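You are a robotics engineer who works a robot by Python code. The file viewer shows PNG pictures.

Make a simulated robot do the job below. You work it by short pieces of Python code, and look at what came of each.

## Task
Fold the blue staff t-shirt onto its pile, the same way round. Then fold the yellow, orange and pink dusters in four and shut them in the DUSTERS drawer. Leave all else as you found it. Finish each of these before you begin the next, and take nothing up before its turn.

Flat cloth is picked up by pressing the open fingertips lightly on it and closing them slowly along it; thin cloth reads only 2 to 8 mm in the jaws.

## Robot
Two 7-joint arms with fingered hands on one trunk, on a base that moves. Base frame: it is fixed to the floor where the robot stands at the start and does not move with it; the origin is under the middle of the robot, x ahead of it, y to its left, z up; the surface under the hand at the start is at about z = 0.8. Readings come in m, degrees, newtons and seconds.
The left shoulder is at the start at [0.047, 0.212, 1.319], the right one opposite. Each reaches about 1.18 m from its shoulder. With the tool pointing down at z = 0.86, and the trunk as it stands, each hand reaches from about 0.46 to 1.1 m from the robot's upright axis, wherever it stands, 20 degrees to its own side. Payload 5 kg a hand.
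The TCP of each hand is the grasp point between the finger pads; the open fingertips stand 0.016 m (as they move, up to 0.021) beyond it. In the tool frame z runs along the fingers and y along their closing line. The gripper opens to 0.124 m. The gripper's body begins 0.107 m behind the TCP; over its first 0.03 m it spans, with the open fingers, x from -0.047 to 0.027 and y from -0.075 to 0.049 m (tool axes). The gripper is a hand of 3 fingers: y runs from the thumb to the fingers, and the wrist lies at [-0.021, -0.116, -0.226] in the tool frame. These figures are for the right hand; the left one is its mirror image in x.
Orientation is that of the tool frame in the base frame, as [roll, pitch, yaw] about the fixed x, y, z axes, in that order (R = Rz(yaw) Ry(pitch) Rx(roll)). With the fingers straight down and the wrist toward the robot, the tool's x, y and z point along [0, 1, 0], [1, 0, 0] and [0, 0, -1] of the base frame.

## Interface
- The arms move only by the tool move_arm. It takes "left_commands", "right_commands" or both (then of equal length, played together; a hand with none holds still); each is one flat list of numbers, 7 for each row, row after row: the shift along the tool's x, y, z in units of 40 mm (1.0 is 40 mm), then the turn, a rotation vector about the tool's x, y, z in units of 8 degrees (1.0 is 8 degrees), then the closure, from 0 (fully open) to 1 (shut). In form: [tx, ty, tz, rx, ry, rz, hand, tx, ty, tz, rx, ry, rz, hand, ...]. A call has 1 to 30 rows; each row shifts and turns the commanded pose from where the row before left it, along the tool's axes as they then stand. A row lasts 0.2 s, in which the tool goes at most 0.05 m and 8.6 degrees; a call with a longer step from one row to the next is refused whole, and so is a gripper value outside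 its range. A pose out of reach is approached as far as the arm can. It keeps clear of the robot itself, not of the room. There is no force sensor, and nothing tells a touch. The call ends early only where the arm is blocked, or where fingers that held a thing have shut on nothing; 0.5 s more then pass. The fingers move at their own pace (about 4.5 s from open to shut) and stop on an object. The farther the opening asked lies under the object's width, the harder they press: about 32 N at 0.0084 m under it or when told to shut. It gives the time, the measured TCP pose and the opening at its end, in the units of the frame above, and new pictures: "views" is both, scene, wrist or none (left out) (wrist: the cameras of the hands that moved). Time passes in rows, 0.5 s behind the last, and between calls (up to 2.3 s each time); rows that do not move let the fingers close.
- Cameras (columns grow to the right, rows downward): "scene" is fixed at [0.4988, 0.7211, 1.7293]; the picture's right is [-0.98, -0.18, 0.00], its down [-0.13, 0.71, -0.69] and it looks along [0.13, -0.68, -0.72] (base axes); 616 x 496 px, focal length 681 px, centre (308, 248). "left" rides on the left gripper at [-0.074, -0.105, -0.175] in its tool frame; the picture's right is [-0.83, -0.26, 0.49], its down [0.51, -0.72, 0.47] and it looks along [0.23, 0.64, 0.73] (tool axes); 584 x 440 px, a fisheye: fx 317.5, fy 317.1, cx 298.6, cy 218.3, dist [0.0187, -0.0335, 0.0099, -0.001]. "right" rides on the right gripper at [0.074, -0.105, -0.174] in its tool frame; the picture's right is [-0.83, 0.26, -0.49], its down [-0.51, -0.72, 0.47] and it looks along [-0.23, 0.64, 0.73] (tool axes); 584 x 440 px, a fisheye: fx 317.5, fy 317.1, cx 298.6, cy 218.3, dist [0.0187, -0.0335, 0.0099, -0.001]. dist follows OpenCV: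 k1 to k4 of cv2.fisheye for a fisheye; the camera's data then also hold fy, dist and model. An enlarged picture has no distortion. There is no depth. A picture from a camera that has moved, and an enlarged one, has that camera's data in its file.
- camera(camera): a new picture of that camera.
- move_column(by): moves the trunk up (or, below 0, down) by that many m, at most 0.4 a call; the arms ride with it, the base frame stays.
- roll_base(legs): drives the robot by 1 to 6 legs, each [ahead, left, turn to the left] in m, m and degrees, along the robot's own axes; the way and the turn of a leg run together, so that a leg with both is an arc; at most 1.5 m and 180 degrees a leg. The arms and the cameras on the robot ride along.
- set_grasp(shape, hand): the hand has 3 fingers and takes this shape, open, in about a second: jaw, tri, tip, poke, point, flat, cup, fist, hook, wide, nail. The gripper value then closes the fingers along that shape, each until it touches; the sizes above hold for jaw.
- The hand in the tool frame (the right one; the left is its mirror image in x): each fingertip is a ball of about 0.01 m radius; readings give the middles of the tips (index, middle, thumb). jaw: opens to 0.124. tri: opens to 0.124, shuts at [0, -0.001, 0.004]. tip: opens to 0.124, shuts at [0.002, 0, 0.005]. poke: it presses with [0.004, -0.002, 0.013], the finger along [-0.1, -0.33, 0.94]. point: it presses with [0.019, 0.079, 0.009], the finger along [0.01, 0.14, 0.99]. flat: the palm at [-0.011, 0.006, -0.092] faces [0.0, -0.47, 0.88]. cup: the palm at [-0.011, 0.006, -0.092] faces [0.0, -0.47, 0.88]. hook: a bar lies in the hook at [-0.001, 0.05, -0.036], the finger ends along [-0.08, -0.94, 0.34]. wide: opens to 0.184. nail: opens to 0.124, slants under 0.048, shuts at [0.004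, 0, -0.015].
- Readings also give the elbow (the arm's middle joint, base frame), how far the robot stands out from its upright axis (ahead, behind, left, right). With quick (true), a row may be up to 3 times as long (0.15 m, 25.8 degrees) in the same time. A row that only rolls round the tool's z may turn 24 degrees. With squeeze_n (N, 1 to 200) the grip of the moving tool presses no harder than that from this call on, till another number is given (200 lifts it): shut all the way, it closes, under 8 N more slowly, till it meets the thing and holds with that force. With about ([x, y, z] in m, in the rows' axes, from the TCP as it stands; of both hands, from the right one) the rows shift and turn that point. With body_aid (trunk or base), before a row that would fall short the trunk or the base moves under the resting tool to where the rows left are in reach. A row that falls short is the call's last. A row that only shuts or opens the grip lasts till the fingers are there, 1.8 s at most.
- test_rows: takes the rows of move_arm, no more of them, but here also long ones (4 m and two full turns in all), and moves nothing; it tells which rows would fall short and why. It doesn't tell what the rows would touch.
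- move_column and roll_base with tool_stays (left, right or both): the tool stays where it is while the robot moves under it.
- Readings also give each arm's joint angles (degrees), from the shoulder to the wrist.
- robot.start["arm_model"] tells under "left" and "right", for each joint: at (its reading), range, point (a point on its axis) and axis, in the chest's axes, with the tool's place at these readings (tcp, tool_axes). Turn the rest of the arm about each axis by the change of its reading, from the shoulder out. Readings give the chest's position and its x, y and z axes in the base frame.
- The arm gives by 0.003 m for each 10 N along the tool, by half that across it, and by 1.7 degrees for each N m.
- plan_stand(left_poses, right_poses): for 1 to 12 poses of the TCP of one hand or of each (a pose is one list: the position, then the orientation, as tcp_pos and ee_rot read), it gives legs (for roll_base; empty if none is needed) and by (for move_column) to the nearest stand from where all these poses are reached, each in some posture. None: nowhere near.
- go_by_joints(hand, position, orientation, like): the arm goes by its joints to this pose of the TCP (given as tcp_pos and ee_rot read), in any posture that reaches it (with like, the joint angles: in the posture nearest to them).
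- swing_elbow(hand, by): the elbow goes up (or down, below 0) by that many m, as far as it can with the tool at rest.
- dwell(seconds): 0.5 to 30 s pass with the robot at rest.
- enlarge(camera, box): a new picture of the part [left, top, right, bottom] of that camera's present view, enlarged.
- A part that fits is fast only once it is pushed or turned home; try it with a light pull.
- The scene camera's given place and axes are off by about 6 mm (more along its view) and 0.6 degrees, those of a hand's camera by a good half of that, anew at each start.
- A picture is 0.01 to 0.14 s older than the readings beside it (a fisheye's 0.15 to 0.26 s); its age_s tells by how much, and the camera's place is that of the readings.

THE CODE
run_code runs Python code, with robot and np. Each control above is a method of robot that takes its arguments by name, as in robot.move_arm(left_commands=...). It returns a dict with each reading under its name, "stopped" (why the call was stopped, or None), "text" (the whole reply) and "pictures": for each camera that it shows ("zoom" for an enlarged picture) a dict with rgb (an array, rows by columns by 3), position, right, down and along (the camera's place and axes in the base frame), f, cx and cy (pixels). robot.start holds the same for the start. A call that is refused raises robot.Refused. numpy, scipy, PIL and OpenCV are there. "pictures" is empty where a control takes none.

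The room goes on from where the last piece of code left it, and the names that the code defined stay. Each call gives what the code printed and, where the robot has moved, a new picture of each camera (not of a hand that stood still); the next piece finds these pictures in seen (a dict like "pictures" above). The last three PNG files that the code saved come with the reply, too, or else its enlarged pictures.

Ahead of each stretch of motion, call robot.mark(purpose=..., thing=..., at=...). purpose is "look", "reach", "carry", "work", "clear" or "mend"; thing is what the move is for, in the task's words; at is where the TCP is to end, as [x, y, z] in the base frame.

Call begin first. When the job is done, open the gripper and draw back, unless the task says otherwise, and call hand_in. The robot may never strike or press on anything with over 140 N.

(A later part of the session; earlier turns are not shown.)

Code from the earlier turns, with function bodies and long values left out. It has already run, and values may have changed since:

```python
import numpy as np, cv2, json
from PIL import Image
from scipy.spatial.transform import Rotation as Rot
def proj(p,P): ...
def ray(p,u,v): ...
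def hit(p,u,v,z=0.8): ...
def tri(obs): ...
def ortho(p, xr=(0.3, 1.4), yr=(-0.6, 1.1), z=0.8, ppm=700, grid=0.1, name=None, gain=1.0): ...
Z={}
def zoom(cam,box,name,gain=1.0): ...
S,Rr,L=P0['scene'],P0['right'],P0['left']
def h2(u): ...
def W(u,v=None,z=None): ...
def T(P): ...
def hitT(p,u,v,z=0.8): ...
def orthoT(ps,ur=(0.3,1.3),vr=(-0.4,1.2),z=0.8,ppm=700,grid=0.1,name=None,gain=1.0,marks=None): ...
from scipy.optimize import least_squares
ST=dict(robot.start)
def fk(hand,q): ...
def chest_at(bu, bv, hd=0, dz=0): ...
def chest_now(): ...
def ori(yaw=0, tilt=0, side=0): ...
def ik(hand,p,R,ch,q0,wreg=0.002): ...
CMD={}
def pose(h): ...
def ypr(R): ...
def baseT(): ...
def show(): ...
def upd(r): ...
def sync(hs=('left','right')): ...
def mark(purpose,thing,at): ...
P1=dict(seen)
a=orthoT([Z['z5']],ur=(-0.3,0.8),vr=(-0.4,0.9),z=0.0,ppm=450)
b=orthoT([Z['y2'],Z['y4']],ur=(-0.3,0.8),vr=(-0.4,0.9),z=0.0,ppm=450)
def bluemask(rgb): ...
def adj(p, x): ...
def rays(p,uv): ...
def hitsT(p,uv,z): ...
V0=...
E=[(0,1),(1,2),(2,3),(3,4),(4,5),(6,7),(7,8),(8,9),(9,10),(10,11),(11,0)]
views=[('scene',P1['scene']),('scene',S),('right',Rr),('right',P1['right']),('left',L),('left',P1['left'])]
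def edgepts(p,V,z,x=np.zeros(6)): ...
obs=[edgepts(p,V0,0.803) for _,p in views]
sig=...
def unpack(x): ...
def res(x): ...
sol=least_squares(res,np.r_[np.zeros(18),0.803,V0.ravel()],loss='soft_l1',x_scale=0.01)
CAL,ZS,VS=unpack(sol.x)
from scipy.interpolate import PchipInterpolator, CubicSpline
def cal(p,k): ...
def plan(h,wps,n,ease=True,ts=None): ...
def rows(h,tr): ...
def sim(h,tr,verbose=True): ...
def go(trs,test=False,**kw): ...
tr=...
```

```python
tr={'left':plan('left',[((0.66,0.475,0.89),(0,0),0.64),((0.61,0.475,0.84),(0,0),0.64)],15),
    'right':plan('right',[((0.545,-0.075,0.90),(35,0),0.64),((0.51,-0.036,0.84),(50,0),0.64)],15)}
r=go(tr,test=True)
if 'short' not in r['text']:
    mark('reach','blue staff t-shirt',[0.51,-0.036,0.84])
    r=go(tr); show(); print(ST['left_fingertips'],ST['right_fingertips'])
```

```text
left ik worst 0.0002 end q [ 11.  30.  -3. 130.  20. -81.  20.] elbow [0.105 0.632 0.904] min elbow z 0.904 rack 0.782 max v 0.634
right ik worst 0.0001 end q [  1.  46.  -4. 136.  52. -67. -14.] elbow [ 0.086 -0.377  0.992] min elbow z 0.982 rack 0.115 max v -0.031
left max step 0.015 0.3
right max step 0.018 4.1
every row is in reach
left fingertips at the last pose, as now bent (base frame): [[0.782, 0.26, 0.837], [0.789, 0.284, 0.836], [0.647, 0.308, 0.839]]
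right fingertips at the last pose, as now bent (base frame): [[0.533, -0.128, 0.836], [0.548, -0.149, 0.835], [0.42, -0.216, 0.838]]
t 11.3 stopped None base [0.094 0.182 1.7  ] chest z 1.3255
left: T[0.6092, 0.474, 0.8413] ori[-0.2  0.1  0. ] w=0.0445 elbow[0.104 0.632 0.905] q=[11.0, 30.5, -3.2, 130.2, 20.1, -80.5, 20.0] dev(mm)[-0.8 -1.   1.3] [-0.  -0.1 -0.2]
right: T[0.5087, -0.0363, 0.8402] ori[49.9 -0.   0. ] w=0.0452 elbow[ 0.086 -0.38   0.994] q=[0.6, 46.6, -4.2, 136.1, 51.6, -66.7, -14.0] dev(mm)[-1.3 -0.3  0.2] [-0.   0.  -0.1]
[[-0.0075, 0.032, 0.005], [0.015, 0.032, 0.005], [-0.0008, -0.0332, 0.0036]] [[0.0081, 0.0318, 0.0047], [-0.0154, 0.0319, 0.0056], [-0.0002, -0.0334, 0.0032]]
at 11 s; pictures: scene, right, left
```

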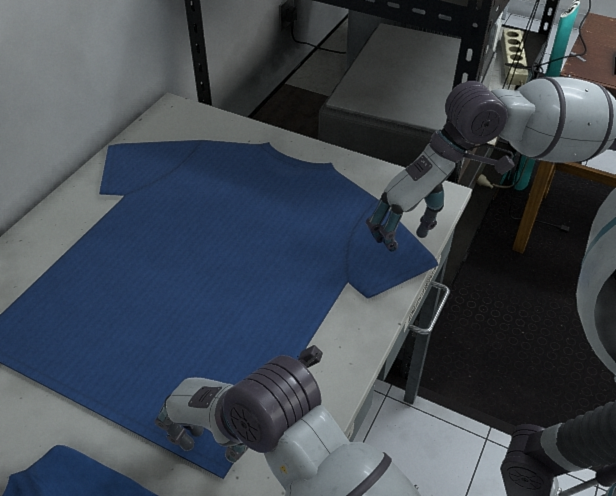

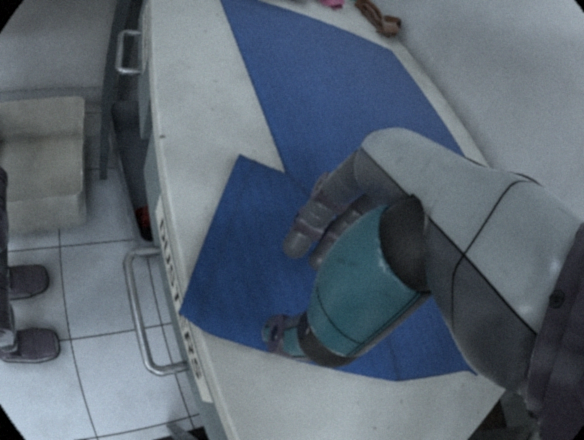

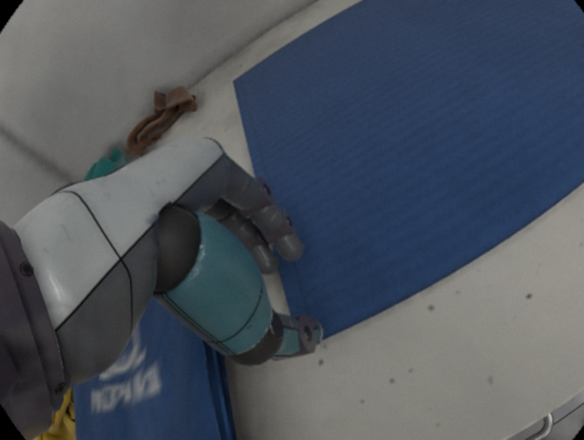

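```python
P2=dict(seen)
views+= [('right',P2['right']),('left',P2['left'])]
obs=[edgepts(p,VS,0.801,CAL[k]) for k,p in views]; print([len(o) for o in obs])
sol=least_squares(res,sol.x,loss='soft_l1',x_scale=0.01)
CAL,ZS,VS=unpack(sol.x)
print({k:np.r_[v[:3]*1000,np.degrees(v[3:])] for k,v in CAL.items()},ZS);print(VS.tolist());print(np.median(np.abs(sol.fun[43:]))*3, np.sqrt(np.diag(np.linalg.inv(sol.jac.T@sol.jac)))[18])
def tips(h):
    p,R=pose(h); return [p+R@np.array(t) for t in ST[h+'_fingertips']]
a=orthoT([cal(P2['left'],'left')],ur=(0.5,0.75),vr=(0.35,0.6),z=ZS,ppm=1800,grid=0.05,marks=tips('left'),gain=1.4)
b=orthoT([cal(P2['right'],'right')],ur=(0.4,0.65),vr=(-0.15,0.1),z=ZS,ppm=1800,grid=0.05,marks=tips('right'),gain=1.4)
Image.fromarray(np.hstack([a,b])).save('a.png')
```

```text
[77, 72, 56, 59, 45, 30, 56, 29]
{'scene': array([-1.871, 12.159, -3.25 , -0.025,  0.494, -0.621]), 'right': array([ 2.29 , -1.034, -0.752, -0.395, -0.23 ,  0.139]), 'left': array([ 3.225,  7.255, -3.433, -0.009, -0.143,  0.134])} 0.7951839169156701
[[0.5698791450188856, 0.5039095985587838], [0.566512000168795, 0.08311338760298953], [0.5190507338561159, 0.105225566773413], [0.42842378340981807, -0.036472866986762796], [0.6000801788189263, -0.14593994291832083], [0.7418789394025175, -0.20005616491493408], [0.892292208946934, -0.1978286647585663], [1.0281753319796396, -0.14607198959215595], [1.1981275690642024, -0.041194247611505246], [1.1133755326931123, 0.10167422790395449], [1.0621563648499166, 0.07630329049463823], [1.064073004528708, 0.4995059685310063]]
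0.42121098396056916 0.0031488585504082832
at 11 s; pictures: a.png
```

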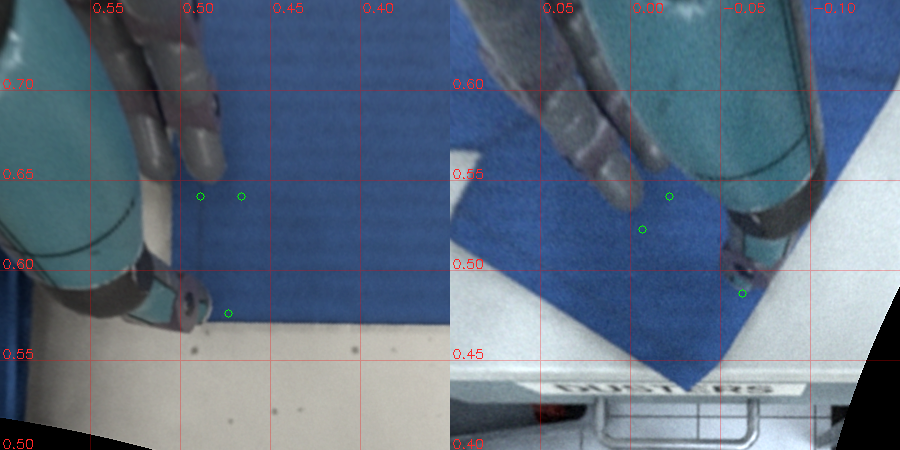

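```python
mark('reach','blue staff t-shirt',[0.508,-0.038,0.812])
r=go({'left':plan('left',[((0.607,0.475,0.812),None,None)],5),'right':plan('right',[((0.508,-0.038,0.812),None,None)],5)}); show(); print(ST['left_fingertips'],ST['right_fingertips'])
```

```text
t 12.8 stopped None base [0.094 0.182 1.8  ] chest z 1.3257
left: T[0.6061, 0.4745, 0.8147] ori[-0.2  0.4  0. ] w=0.0452 elbow[0.089 0.627 0.903] q=[9.0, 30.0, -3.6, 128.3, 18.6, -76.6, 19.4] dev(mm)[-0.9 -0.5  2.7] [-0.  -0.4 -0.2]
right: T[0.5074, -0.0381, 0.8149] ori[49.9  0.3  0. ] w=0.0456 elbow[ 0.075 -0.373  0.988] q=[-0.9, 45.4, -4.9, 133.9, 50.6, -64.2, -16.6] dev(mm)[-0.6 -0.1  2.9] [ 0.2 -0.2 -0.1]
[[-0.0075, 0.032, 0.005], [0.015, 0.032, 0.005], [-0.0008, -0.0332, 0.0036]] [[0.0088, 0.0311, 0.0051], [-0.0144, 0.0324, 0.004], [-0.0002, -0.0334, 0.0032]]
at 13 s; pictures: scene, right, left
```

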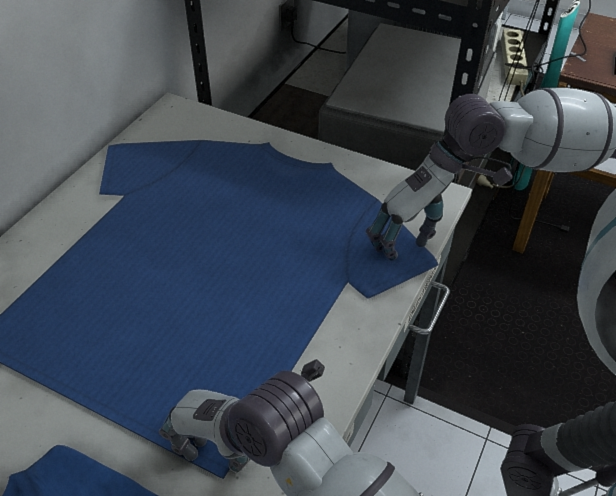

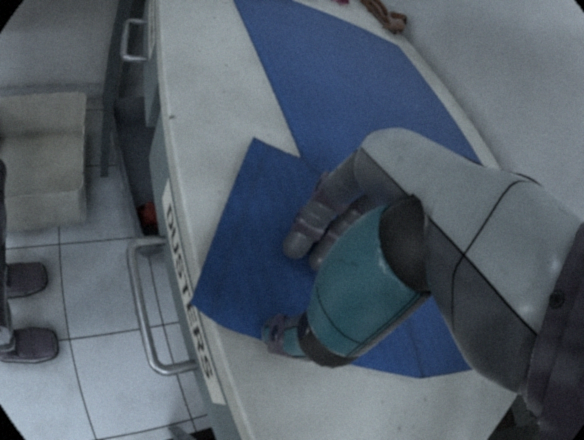

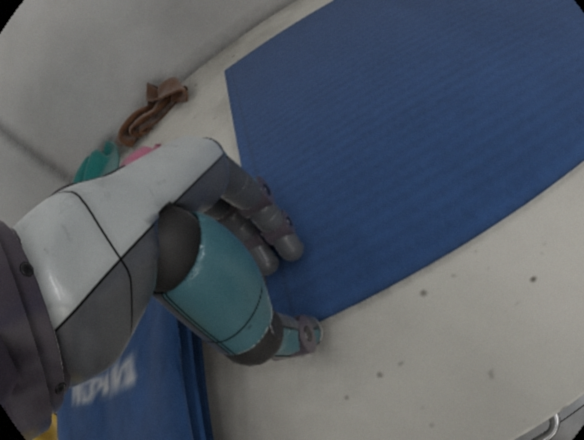

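```python
def closing(h,c1,n,p=None,o=None,hold=2):
    tr=plan(h,[(p,o,None)],n,ease=False); c0=CMD[h][2]
    tr=[(a,b,c0+(c1-c0)*(i+1)/n) for i,(a,b,_) in enumerate(tr)]
    return tr+[tr[-1]]*hold
mark('reach','blue staff t-shirt',[0.508,-0.038,0.812])
r=go({'left':closing('left',1.0,10,(0.607,0.475,0.8115),(0,1.2),1),'right':closing('right',1.0,10,(0.508,-0.038,0.8115),(50,1.2),1)}); show(); print(ST['left_fingertips'],ST['right_fingertips'])
zoom('left',[220,200,400,380],'z1',1.6);zoom('right',[180,190,360,370],'z2',1.6);zoom('scene',[340,190,460,300],'z3',1.6)
```

```text
t 15.7 stopped None base [0.094 0.182 1.8  ] chest z 1.3256
left: T[0.6055, 0.4736, 0.8159] ori[-0.2  1.4  0.1] w=0.0 elbow[0.084 0.626 0.903] q=[8.4, 29.8, -3.5, 128.7, 18.0, -75.5, 19.5] dev(mm)[-1.5 -1.4  4.4] [ 0.1 -0.2 -0.2]
right: T[0.5065, -0.0377, 0.8143] ori[50.   1.4  0.2] w=0.0024 elbow[ 0.069 -0.373  0.99 ] q=[-1.6, 45.4, -4.3, 133.7, 51.6, -62.9, -17.4] dev(mm)[-1.5  0.3  2.8] [ 0.3  0.  -0. ]
[[-0.0091, 0.0033, 0.0045], [0.015, 0.0045, 0.0062], [0.0, -0.013, 0.0052]] [[0.0042, 0.0095, 0.0032], [-0.015, 0.0052, 0.0019], [-0.0018, -0.0022, 0.0003]]
z1 (584, 584, 3) {'position': array([0.587, 0.247, 0.988]), 'right': array([-0.471, -0.728, -0.498]), 'down': array([-0.542,  0.684, -0.488]), 'along': array([ 0.696,  0.041, -0.717]), 'f': 912.2, 'cx': 252.5, 'cy': 54.6, 'age_s': 0.249}
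z2 (584, 584, 3) {'position': array([ 0.346, -0.178,  0.986]), 'right': array([ 0.674, -0.549,  0.495]), 'down': array([-0.306, -0.817, -0.49 ]), 'along': array([ 0.673,  0.179, -0.718]), 'f': 914.1, 'cx': 389.6, 'cy': 85.6, 'age_s': 0.245}
z3 (496, 616, 3) {'position': array([0.499, 0.721, 1.729]), 'right': array([-0.983, -0.185,  0.   ]), 'down': array([-0.133,  0.709, -0.692]), 'along': array([ 0.128, -0.68 , -0.722]), 'f': 3072.4, 'cx': -106.8, 'cy': 261.5, 'age_s': 0.019}
at 16 s; pictures: scene, right, left, z1.png, z2.png, z3.png
```

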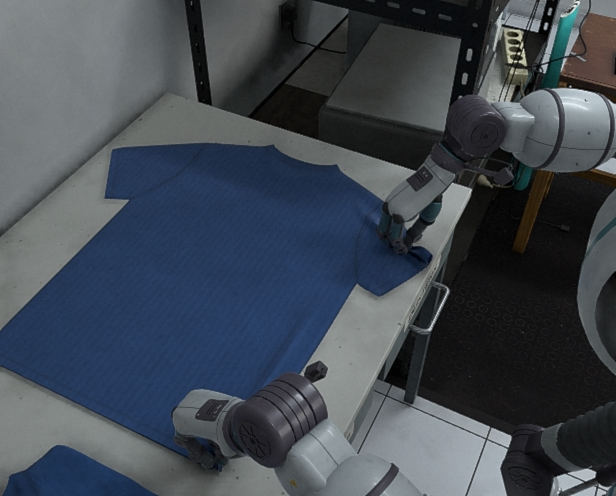

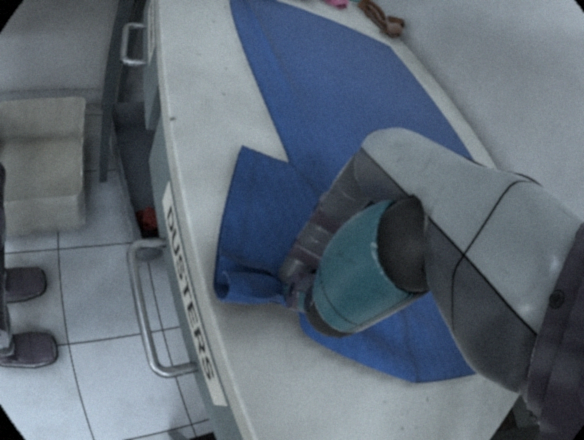

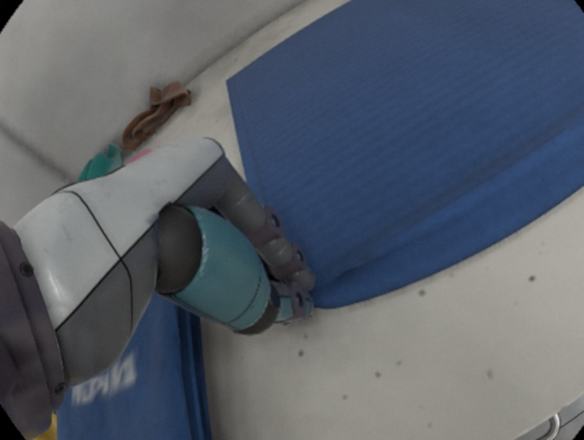

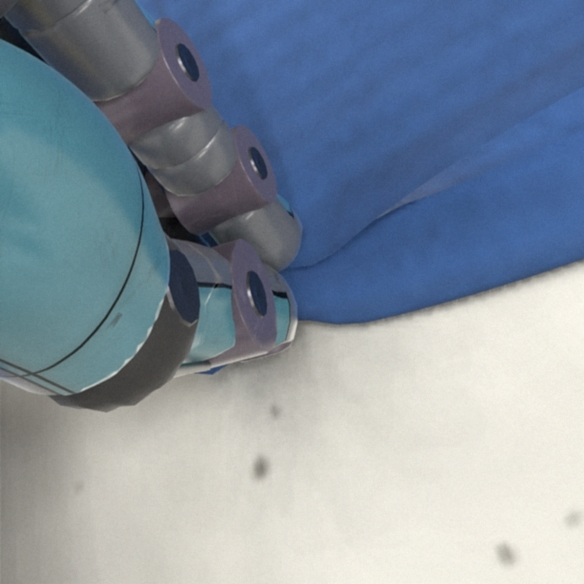

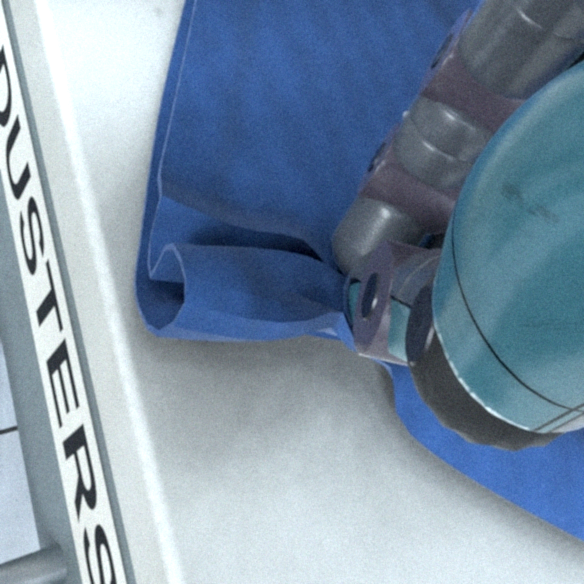

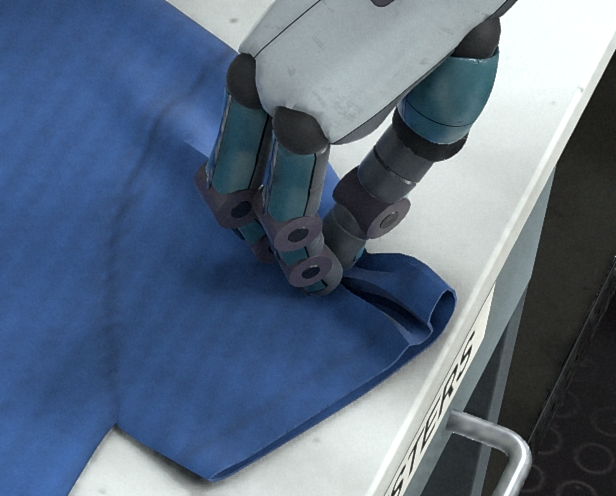

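```python
P3=dict(seen)
orthoT([cal(P3['scene'],'scene'),cal(P3['left'],'left')],ur=(0.4,1.25),vr=(-0.3,0.65),z=ZS,ppm=1000,name='a.png',gain=1.3,marks=list(VS))
```

```text
at 16 s; pictures: a.png
```

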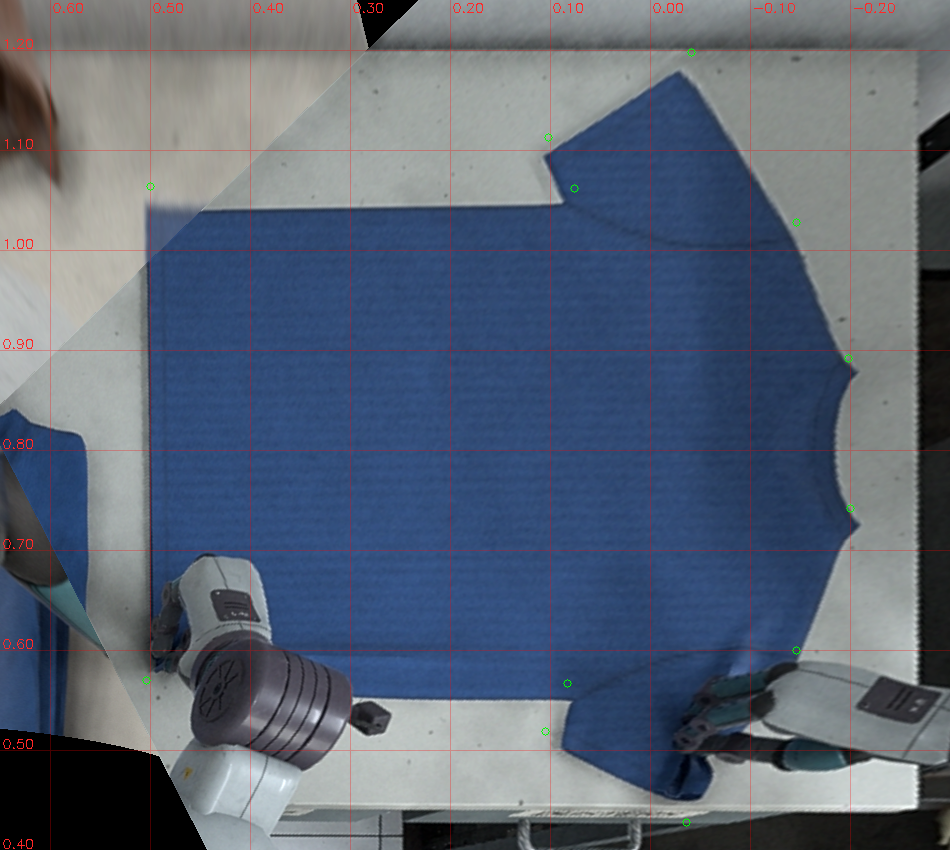

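```python
tr={'left':plan('left',[((0.62,0.475,0.842),(0,-5),None),((0.665,0.475,0.872),(0,-15),None)],11,ts=[0.45,1]),
    'right':plan('right',[((0.565,-0.038,0.895),(35,-3),None),((0.665,-0.038,0.962),(10,-12),None)],11,ts=[0.45,1])}
r=go(tr,test=True)
if 'short' not in r['text']:
    mark('work','blue staff t-shirt',[0.665,-0.038,0.962])
    r=go(tr); show(); print(ST['left_fingertips'],ST['right_fingertips'])
```

```text
left ik worst 0.0002 end q [  30.   30.   -9.  119.   28. -100.   20.] elbow [0.24  0.629 0.917] min elbow z 0.903 rack 0.782 max v 0.634
right ik worst 0.0 end q [  38.   34.  -14.  127.   36. -106.   25.] elbow [ 0.314 -0.29   0.953] min elbow z 0.949 rack 0.117 max v -0.032
left max step 0.011 2.1
right max step 0.025 5.5
every row is in reach
left fingertips at the last pose, as now bent (base frame): [[0.765, 0.265, 0.87], [0.776, 0.287, 0.867], [0.758, 0.277, 0.872]]
right fingertips at the last pose, as now bent (base frame): [[0.636, -0.216, 0.957], [0.631, -0.236, 0.96], [0.626, -0.222, 0.963]]
t 18.6 stopped None base [0.094 0.182 1.7  ] chest z 1.3247
left: T[0.6635, 0.4736, 0.8739] ori[ -0.2 -14.9   0.1] w=0.0 elbow[0.241 0.629 0.916] q=[30.2, 30.0, -8.7, 119.3, 28.4, -100.8, 19.7] dev(mm)[-1.5 -1.4  1.9] [ 0.1 -0.1 -0.2]
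right: T[0.6642, -0.0392, 0.9628] ori[  9.9 -12.    0.2] w=0.0 elbow[ 0.317 -0.32   0.975] q=[39.4, 39.0, -17.7, 127.4, 39.6, -103.1, 29.6] dev(mm)[-0.8 -1.2  0.8] [ 0.2  0.  -0.1]
[[-0.009, -0.0002, 0.0038], [0.0152, 0.0045, 0.0049], [0.0013, -0.0088, 0.0041]] [[0.0089, 0.0058, 0.0048], [-0.0161, 0.0061, 0.0048], [0.0003, -0.0119, 0.0046]]
at 19 s; pictures: scene, right, left
```

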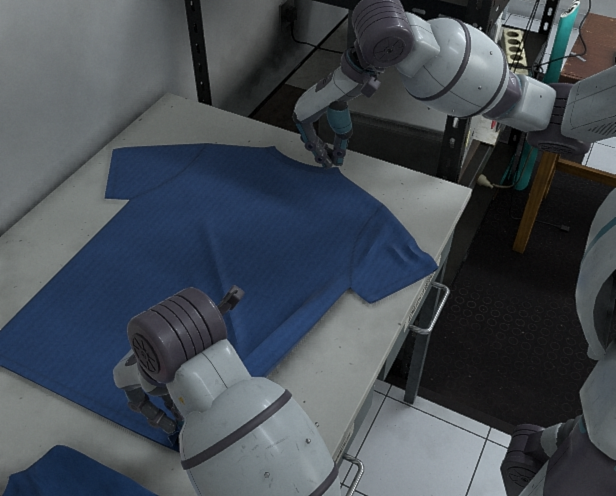

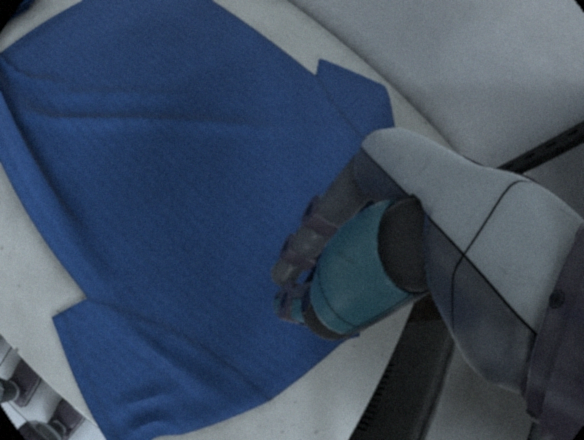

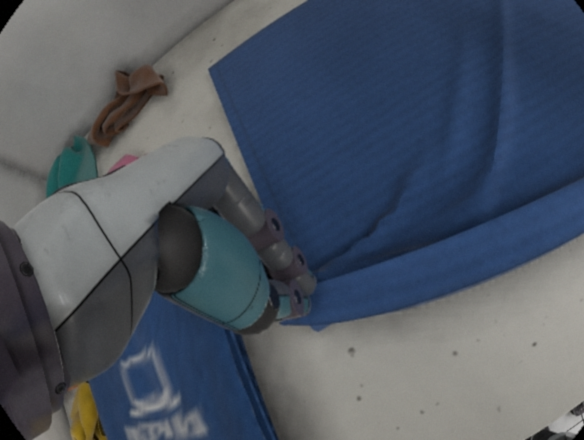

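```python
P4=dict(seen)
zoom('left',[240,220,380,360],'z1',1.6);zoom('scene',[90,340,230,470],'z3',1.8)
orthoT([cal(P4['scene'],'scene'),cal(P4['left'],'left')],ur=(0.4,1.25),vr=(-0.3,0.65),z=ZS,ppm=1000,name='a.png',gain=1.4)
```

```text
z1 (584, 584, 3) {'position': array([0.694, 0.217, 1.07 ]), 'right': array([-0.596, -0.692, -0.409]), 'down': array([-0.645,  0.715, -0.27 ]), 'along': array([ 0.479,  0.103, -0.872]), 'f': 1207.0, 'cx': 243.0, 'cy': -6.6, 'age_s': 0.248}
z3 (496, 616, 3) {'position': array([0.499, 0.721, 1.729]), 'right': array([-0.983, -0.185,  0.   ]), 'down': array([-0.133,  0.709, -0.692]), 'along': array([ 0.128, -0.68 , -0.722]), 'f': 2599.7, 'cx': 872.7, 'cy': -351.0, 'age_s': 0.018}
at 19 s; pictures: z1.png, z3.png, a.png
```

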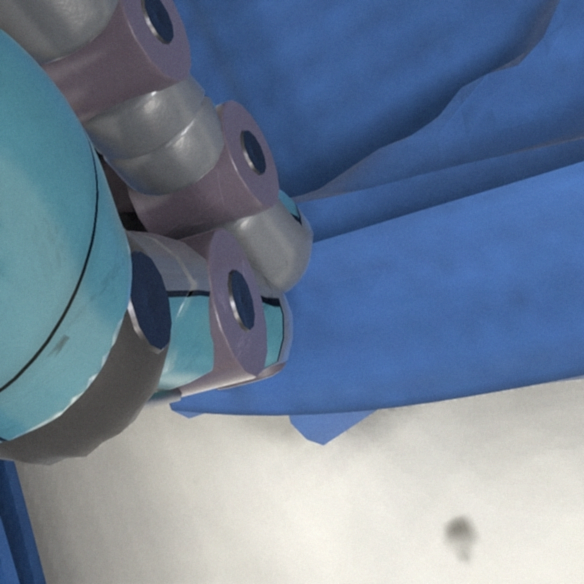

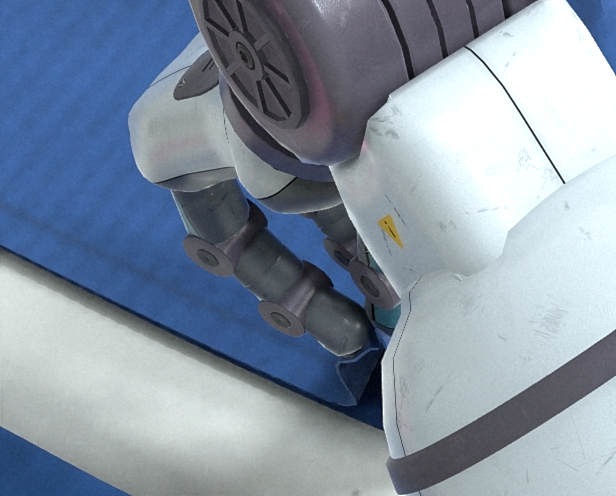

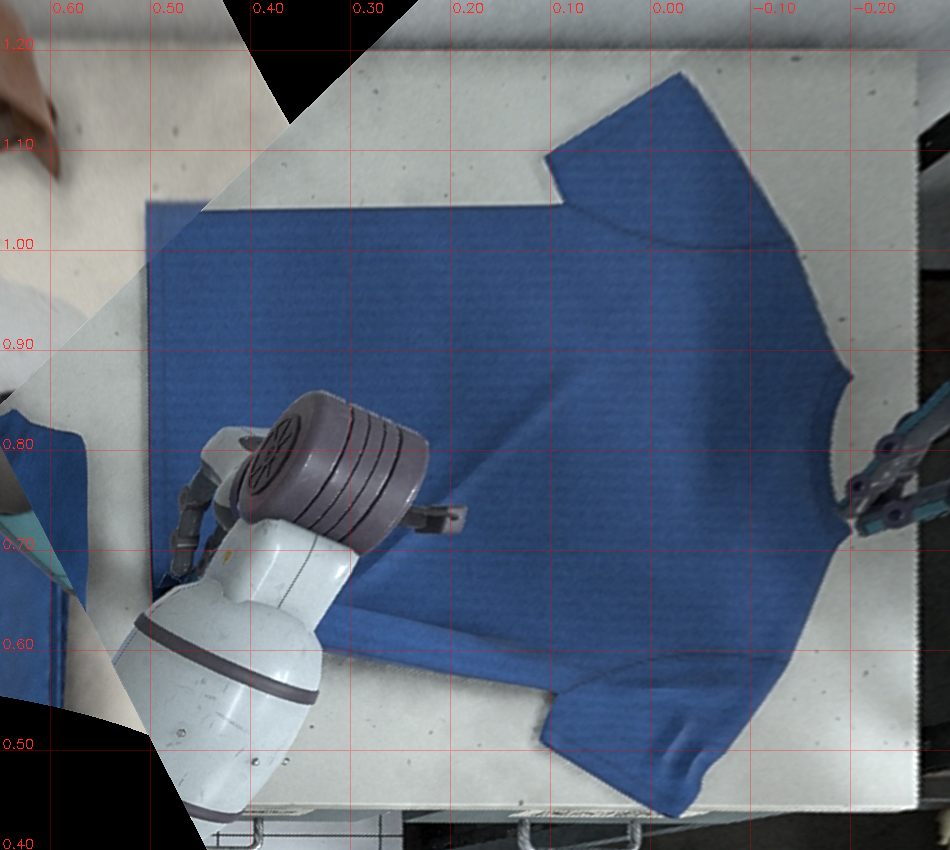

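```python
def gap(h):
    t=np.array(ST[h+'_fingertips']); return np.linalg.norm(t[:2]-t[2],axis=1).round(4)
def cw(w): return 1-w/0.124
n45=np.array([np.cos(np.radians(45)),np.sin(np.radians(45)),0])
g=np.array([0.474,-0.036,0.8125])+0.04*n45
tr={'right':plan('right',[((0.55,-0.025,0.885),(38,0),cw(0.06)),((g[0],g[1],0.84),(45,1.5),None),(g,(45,1.5),None)],15,ts=[0.5,0.78,1])}
r=go(tr,test=True)
if 'short' not in r['text']:
    mark('mend','blue staff t-shirt',g)
    r=go(tr); show(); print(ST['right_fingertips'])
    zoom('right',[180,190,360,370],'z2',1.6);zoom('scene',[340,190,460,300],'z3',1.6)
```

```text
right ik worst 0.0001 end q [  1.  49. -13. 136.  41. -59.  -3.] elbow [ 0.09  -0.389  1.002] min elbow z 0.973 rack 0.104 max v -0.032
right max step 0.025 5.1
every row is in reach
right fingertips at the last pose, as now bent (base frame): [[0.48, -0.135, 0.808], [0.49, -0.158, 0.81], [0.475, -0.149, 0.811]]
t 22.4 stopped None base [0.094 0.182 1.7  ] chest z 1.3249
left: T[0.6637, 0.4742, 0.8736] ori[ -0.2 -14.8   0.1] w=0.0 elbow[0.241 0.629 0.916] q=[30.2, 30.0, -8.7, 119.2, 28.4, -100.7, 19.6] dev(mm)[-1.3 -0.8  1.6] [ 0.1 -0.2 -0.2]
right: T[0.5013, -0.0086, 0.8157] ori[44.7  1.5  0. ] w=0.06 elbow[ 0.089 -0.39   1.003] q=[0.7, 48.9, -12.3, 136.7, 41.5, -59.6, -2.7] dev(mm)[-1.  -0.8  3.2] [ 0.  -0.  -0.3]
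[[0.0083, 0.0398, 0.0042], [-0.0147, 0.0393, 0.0051], [-0.0001, -0.0412, 0.0032]]
z2 (584, 584, 3) {'position': array([ 0.348, -0.136,  0.986]), 'right': array([ 0.619, -0.607,  0.499]), 'down': array([-0.378, -0.787, -0.488]), 'along': array([ 0.689,  0.114, -0.716]), 'f': 914.1, 'cx': 389.6, 'cy': 85.6, 'age_s': 0.22}
z3 (496, 616, 3) {'position': array([0.499, 0.721, 1.729]), 'right': array([-0.983, -0.185,  0.   ]), 'down': array([-0.133,  0.709, -0.692]), 'along': array([ 0.128, -0.68 , -0.722]), 'f': 3072.4, 'cx': -106.8, 'cy': 261.5, 'age_s': 0.027}
at 23 s; pictures: scene, right, z2.png, z3.png
```

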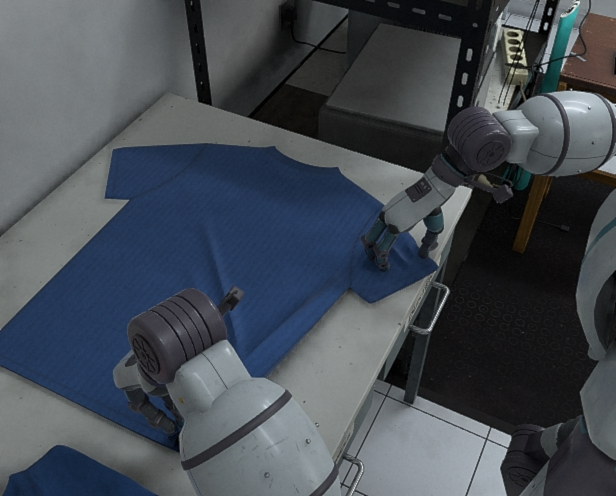

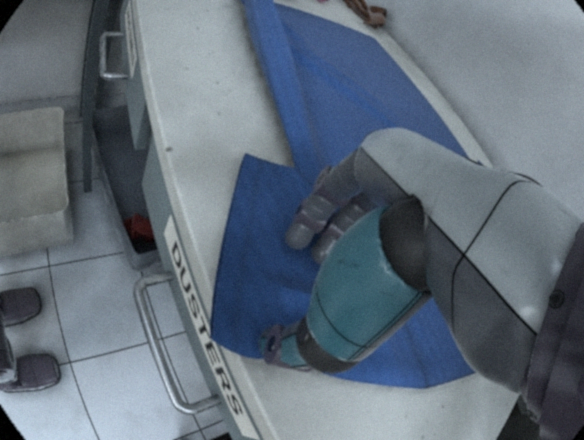

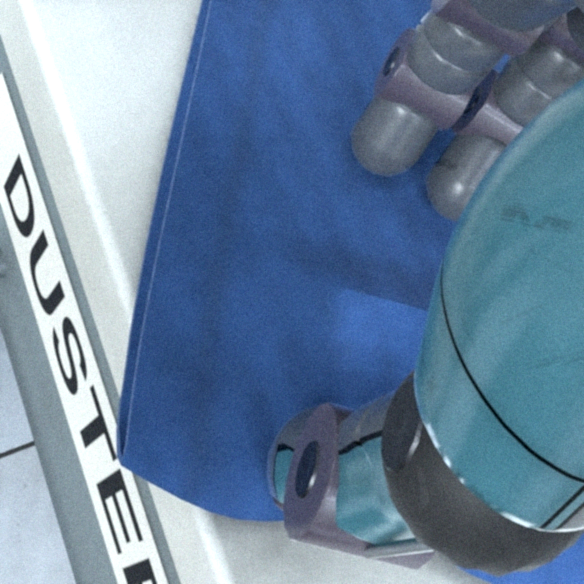

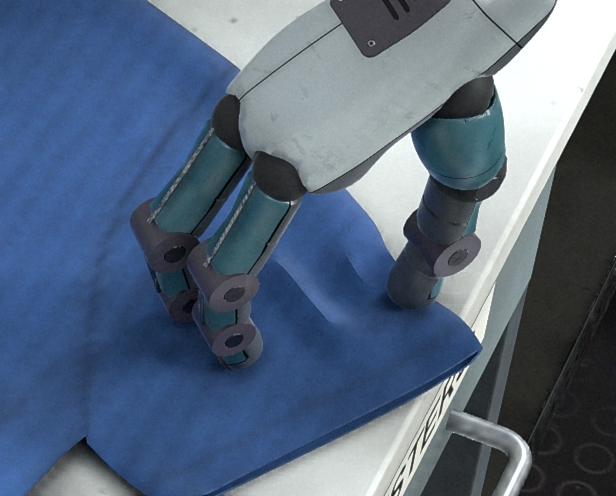

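```python
mark('mend','blue staff t-shirt',g+0.015*n45)
r=go({'right':closing('right',1.0,14,g+0.015*n45+[0,0,0.0005],None,1)}); show(); print(ST['right_fingertips'],gap('right'),gap('left'))
zoom('right',[210,220,350,360],'z2',1.6);zoom('scene',[350,205,450,295],'z3',1.6)
```

```text
t 26.0 stopped None base [0.094 0.182 1.7  ] chest z 1.3247
left: T[0.6639, 0.4741, 0.8734] ori[ -0.2 -14.9   0.1] w=0.0 elbow[0.241 0.629 0.916] q=[30.2, 30.0, -8.7, 119.3, 28.4, -100.7, 19.6] dev(mm)[-1.1 -0.9  1.4] [ 0.1 -0.1 -0.2]
right: T[0.5126, 0.0019, 0.8146] ori[44.7  1.8  0.1] w=0.0088 elbow[ 0.101 -0.38   0.99 ] q=[3.5, 47.4, -14.2, 135.7, 40.8, -60.9, -2.5] dev(mm)[-0.2 -1.   1.6] [ 0.3 -0.1 -0.3]
[[0.0091, 0.0133, 0.0042], [-0.0147, 0.0127, 0.0018], [0.0021, -0.0056, 0.0015]] [0.02  0.025] [0.013 0.019]
z2 (584, 584, 3) {'position': array([ 0.361, -0.129,  0.985]), 'right': array([ 0.617, -0.609,  0.499]), 'down': array([-0.376, -0.784, -0.493]), 'along': array([ 0.692,  0.116, -0.713]), 'f': 1201.5, 'cx': 371.3, 'cy': -6.6, 'age_s': 0.245}
z3 (496, 616, 3) {'position': array([0.499, 0.721, 1.729]), 'right': array([-0.983, -0.185,  0.   ]), 'down': array([-0.133,  0.709, -0.692]), 'along': array([ 0.128, -0.68 , -0.722]), 'f': 3755.1, 'cx': -199.0, 'cy': 237.0, 'age_s': 0.018}
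at 26 s; pictures: scene, right, z2.png, z3.png
```

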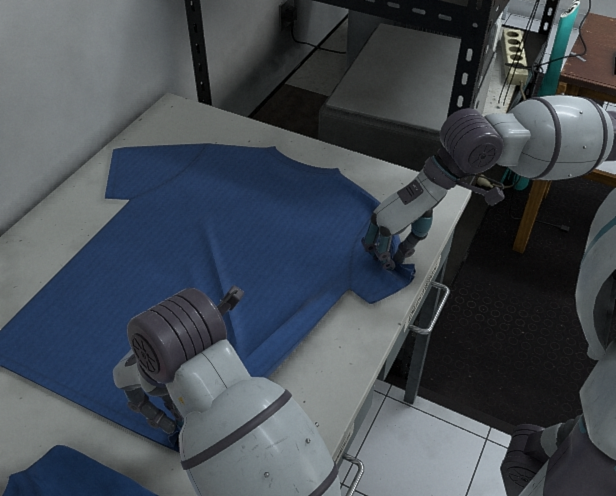

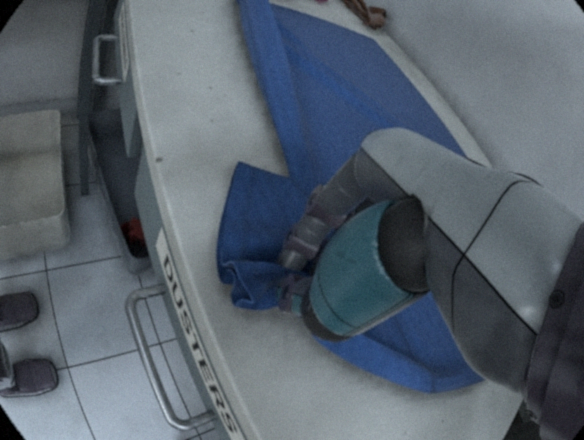

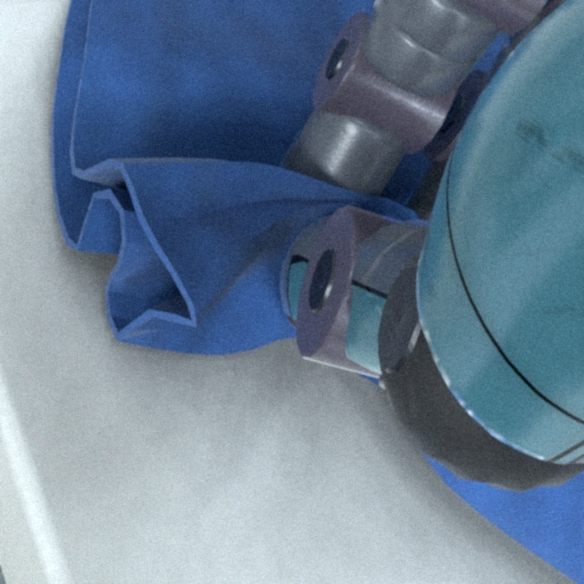

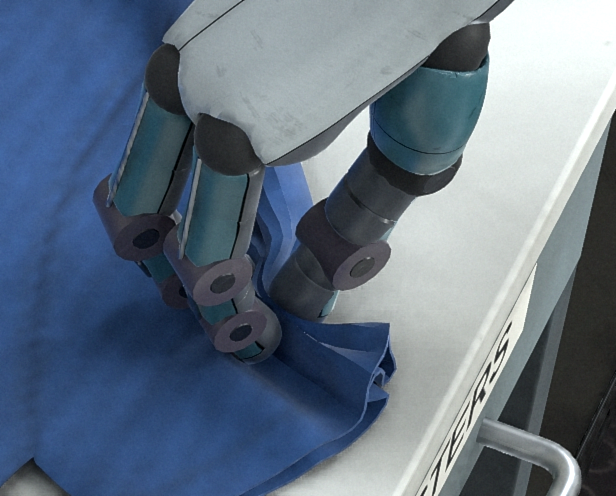

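```python
tr={'right':plan('right',[((0.56,0.003,0.885),(38,0),None),((0.665,0.003,0.955),(15,-10),None)],11,ts=[0.45,1])}
mark('work','blue staff t-shirt',[0.665,0.003,0.955])
r=go(tr); show(); print(gap('right'),gap('left'))
```

```text
t 28.7 stopped None base [0.094 0.182 1.7  ] chest z 1.3252
left: T[0.6641, 0.4741, 0.8735] ori[ -0.2 -14.9   0.1] w=0.0 elbow[0.24  0.629 0.917] q=[30.1, 30.0, -8.7, 119.2, 28.3, -100.6, 19.6] dev(mm)[-0.9 -0.9  1.5] [ 0.1 -0.1 -0.2]
right: T[0.6647, 0.0026, 0.9557] ori[15.2 -9.7  0.2] w=0.0015 elbow[ 0.324 -0.29   0.957] q=[39.3, 34.9, -20.0, 128.0, 36.3, -101.9, 25.9] dev(mm)[-0.3 -0.4  0.7] [ 0.3 -0.2  0.2]
[0.02 0.02] [0.013 0.019]
at 29 s; pictures: scene, right
```

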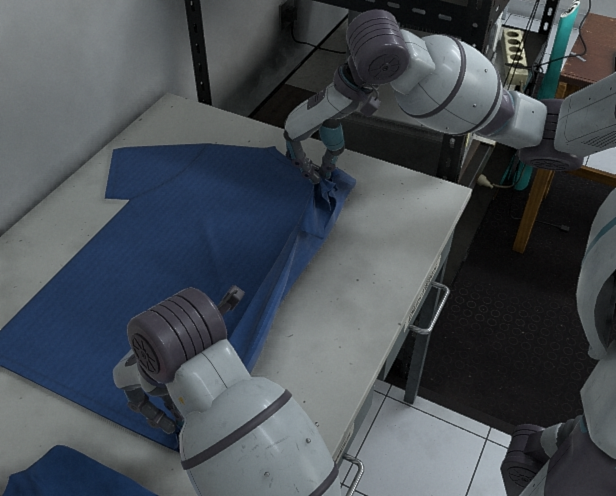

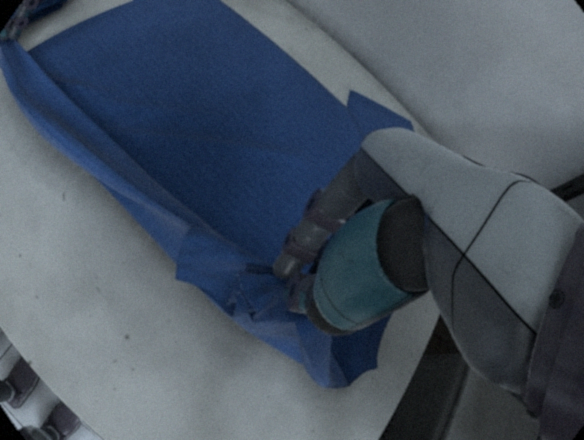

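```python
tr={'right':plan('right',[((0.755,0.003,0.905),(-5,-22),None),((0.815,0.003,0.838),(-20,-30),None)],11,ts=[0.55,1]),
    'left':plan('left',[((0.705,0.475,0.856),(0,-24),None),((0.727,0.475,0.832),(0,-30),None)],11,ts=[0.55,1])}
r=go(tr,test=True)
if 'short' not in r['text']:
    mark('work','blue staff t-shirt',[0.815,0.003,0.838])
    r=go(tr); show(); print(gap('right'),gap('left'))
    p=robot.camera(camera='scene')['pictures']['scene']
    orthoT([cal(p,'scene')],ur=(0.4,1.25),vr=(-0.3,0.65),z=ZS+0.005,ppm=1000,name='a.png',gain=1.4)
```

```text
right ik worst 0.0 end q [  52.   21.  -23.   88.   27. -106.   43.] elbow [ 0.426 -0.179  0.96 ] min elbow z 0.956 rack 0.113 max v -0.016
left ik worst 0.0002 end q [  43.   26.  -15.   98.   30. -107.   16.] elbow [0.335 0.599 0.937] min elbow z 0.918 rack 0.781 max v 0.627
right max step 0.022 4.9
left max step 0.009 1.9
every row is in reach
left fingertips at the last pose, as now bent (base frame): [[0.824, 0.248, 0.83], [0.834, 0.27, 0.827], [0.819, 0.26, 0.835]]
right fingertips at the last pose, as now bent (base frame): [[0.793, -0.223, 0.829], [0.782, -0.24, 0.828], [0.777, -0.225, 0.84]]
t 32.0 stopped None base [0.094 0.182 1.8  ] chest z 1.3252
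left: T[0.7262, 0.474, 0.8334] ori[  0.1 -29.7   0.2] w=0.0 elbow[0.334 0.599 0.937] q=[42.9, 26.1, -15.3, 98.2, 30.2, -106.8, 16.3] dev(mm)[-0.8 -1.   1.4] [ 0.2 -0.3 -0. ]
right: T[0.8149, 0.0032, 0.8384] ori[-19.9 -30.    0.2] w=0.0012 elbow[ 0.425 -0.178  0.959] q=[52.2, 20.5, -23.2, 88.0, 26.4, -106.2, 42.6] dev(mm)[-0.1  0.2  0.4] [ 0.2 -0.1 -0. ]
[0.02  0.019] [0.013 0.019]
at 32 s; pictures: scene, right, left, a.png
```

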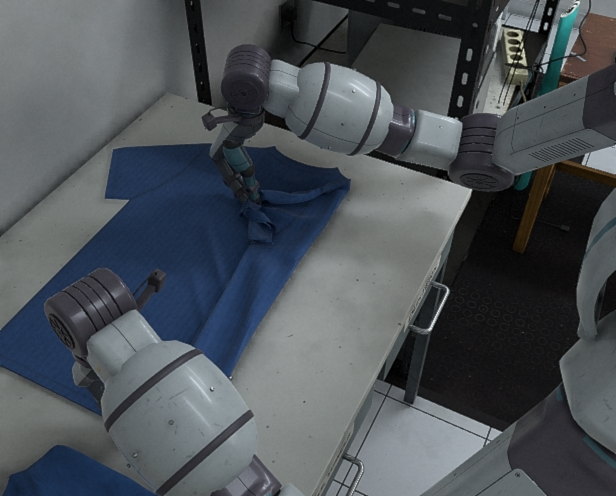

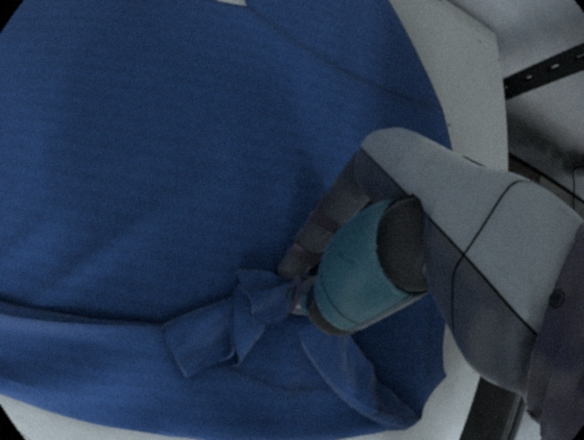

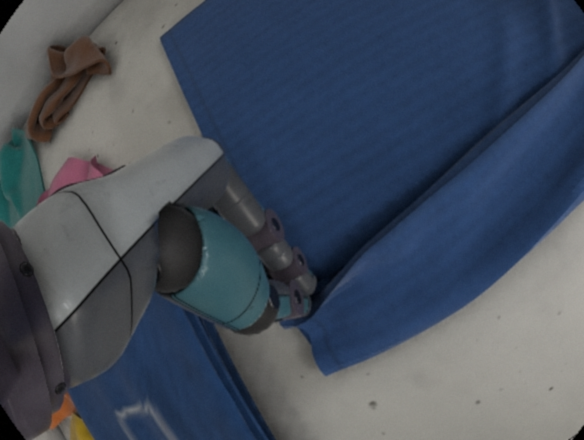

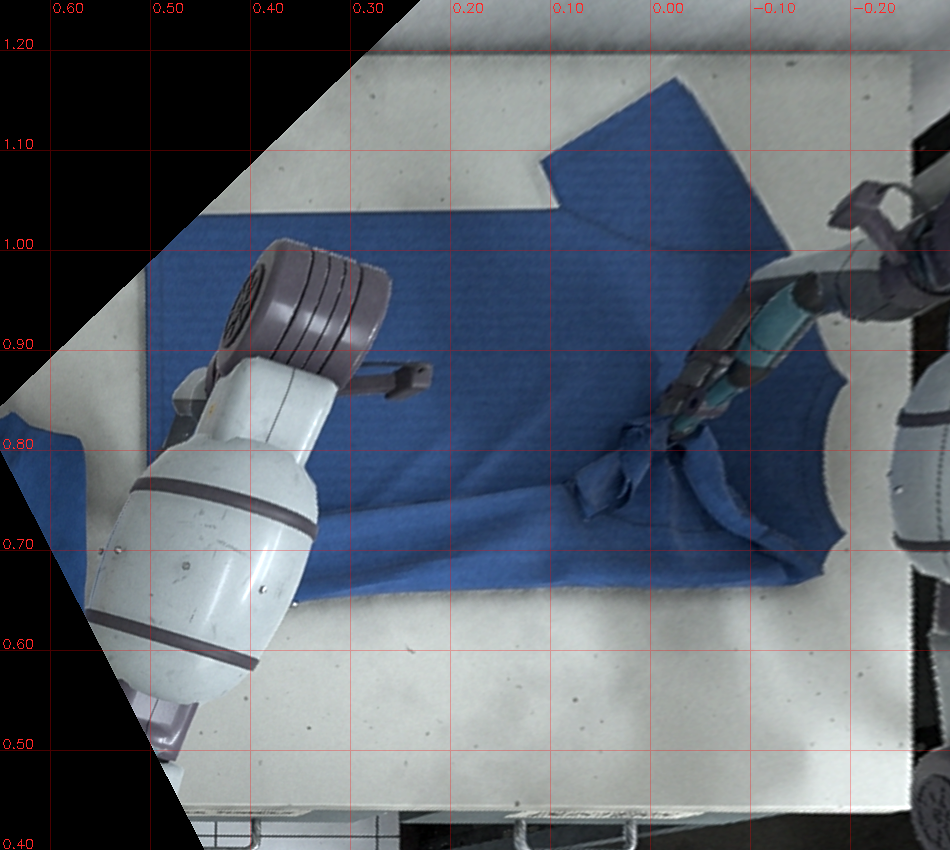

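```python
mark('clear','blue staff t-shirt',[0.835,0.0,0.84])
r=go({'right':closing('right',cw(0.03),6,(0.835,-0.003,0.838),(-20,-20),1),'left':closing('left',cw(0.03),6,(0.745,0.475,0.832),(0,-20),1)}); show()
zoom('left',[220,200,420,400],'z1',1.6);zoom('right',[150,220,350,420],'z2',1.8);zoom('scene',[190,160,370,300],'z3',1.6)
```

```text
t 34.3 stopped None base [0.094 0.182 1.8  ] chest z 1.3252
left: T[0.744, 0.4743, 0.8331] ori[  0.1 -19.8   0.1] w=0.0291 elbow[0.31  0.604 0.928] q=[39.7, 26.7, -14.0, 102.2, 27.5, -98.2, 16.4] dev(mm)[-1.  -0.7  1.1] [ 0.1 -0.2  0.1]
right: T[0.8351, -0.0035, 0.8391] ori[-19.7 -20.    0.2] w=0.0302 elbow[ 0.414 -0.189  0.955] q=[50.7, 21.9, -24.7, 91.7, 20.8, -99.6, 43.7] dev(mm)[ 0.1 -0.5  1.1] [ 0.2 -0.1  0.2]
z1 (584, 584, 3) {'position': array([0.787, 0.19 , 1.034]), 'right': array([-0.625, -0.685, -0.374]), 'down': array([-0.668,  0.717, -0.198]), 'along': array([ 0.404,  0.127, -0.906]), 'f': 785.5, 'cx': 224.6, 'cy': 47.6, 'age_s': 0.222}
z2 (584, 584, 3) {'position': array([ 0.813, -0.152,  1.038]), 'right': array([-0.15 , -0.916,  0.371]), 'down': array([-0.977,  0.081, -0.197]), 'along': array([ 0.151, -0.392, -0.908]), 'f': 724.6, 'cx': 439.4, 'cy': -4.1, 'age_s': 0.227}
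z3 (496, 616, 3) {'position': array([0.499, 0.721, 1.729]), 'right': array([-0.983, -0.185,  0.   ]), 'down': array([-0.133,  0.709, -0.692]), 'along': array([ 0.128, -0.68 , -0.722]), 'f': 2331.8, 'cx': 403.8, 'cy': 309.6, 'age_s': 0.016}
at 36 s; pictures: scene, right, left, z1.png, z2.png, z3.png
```

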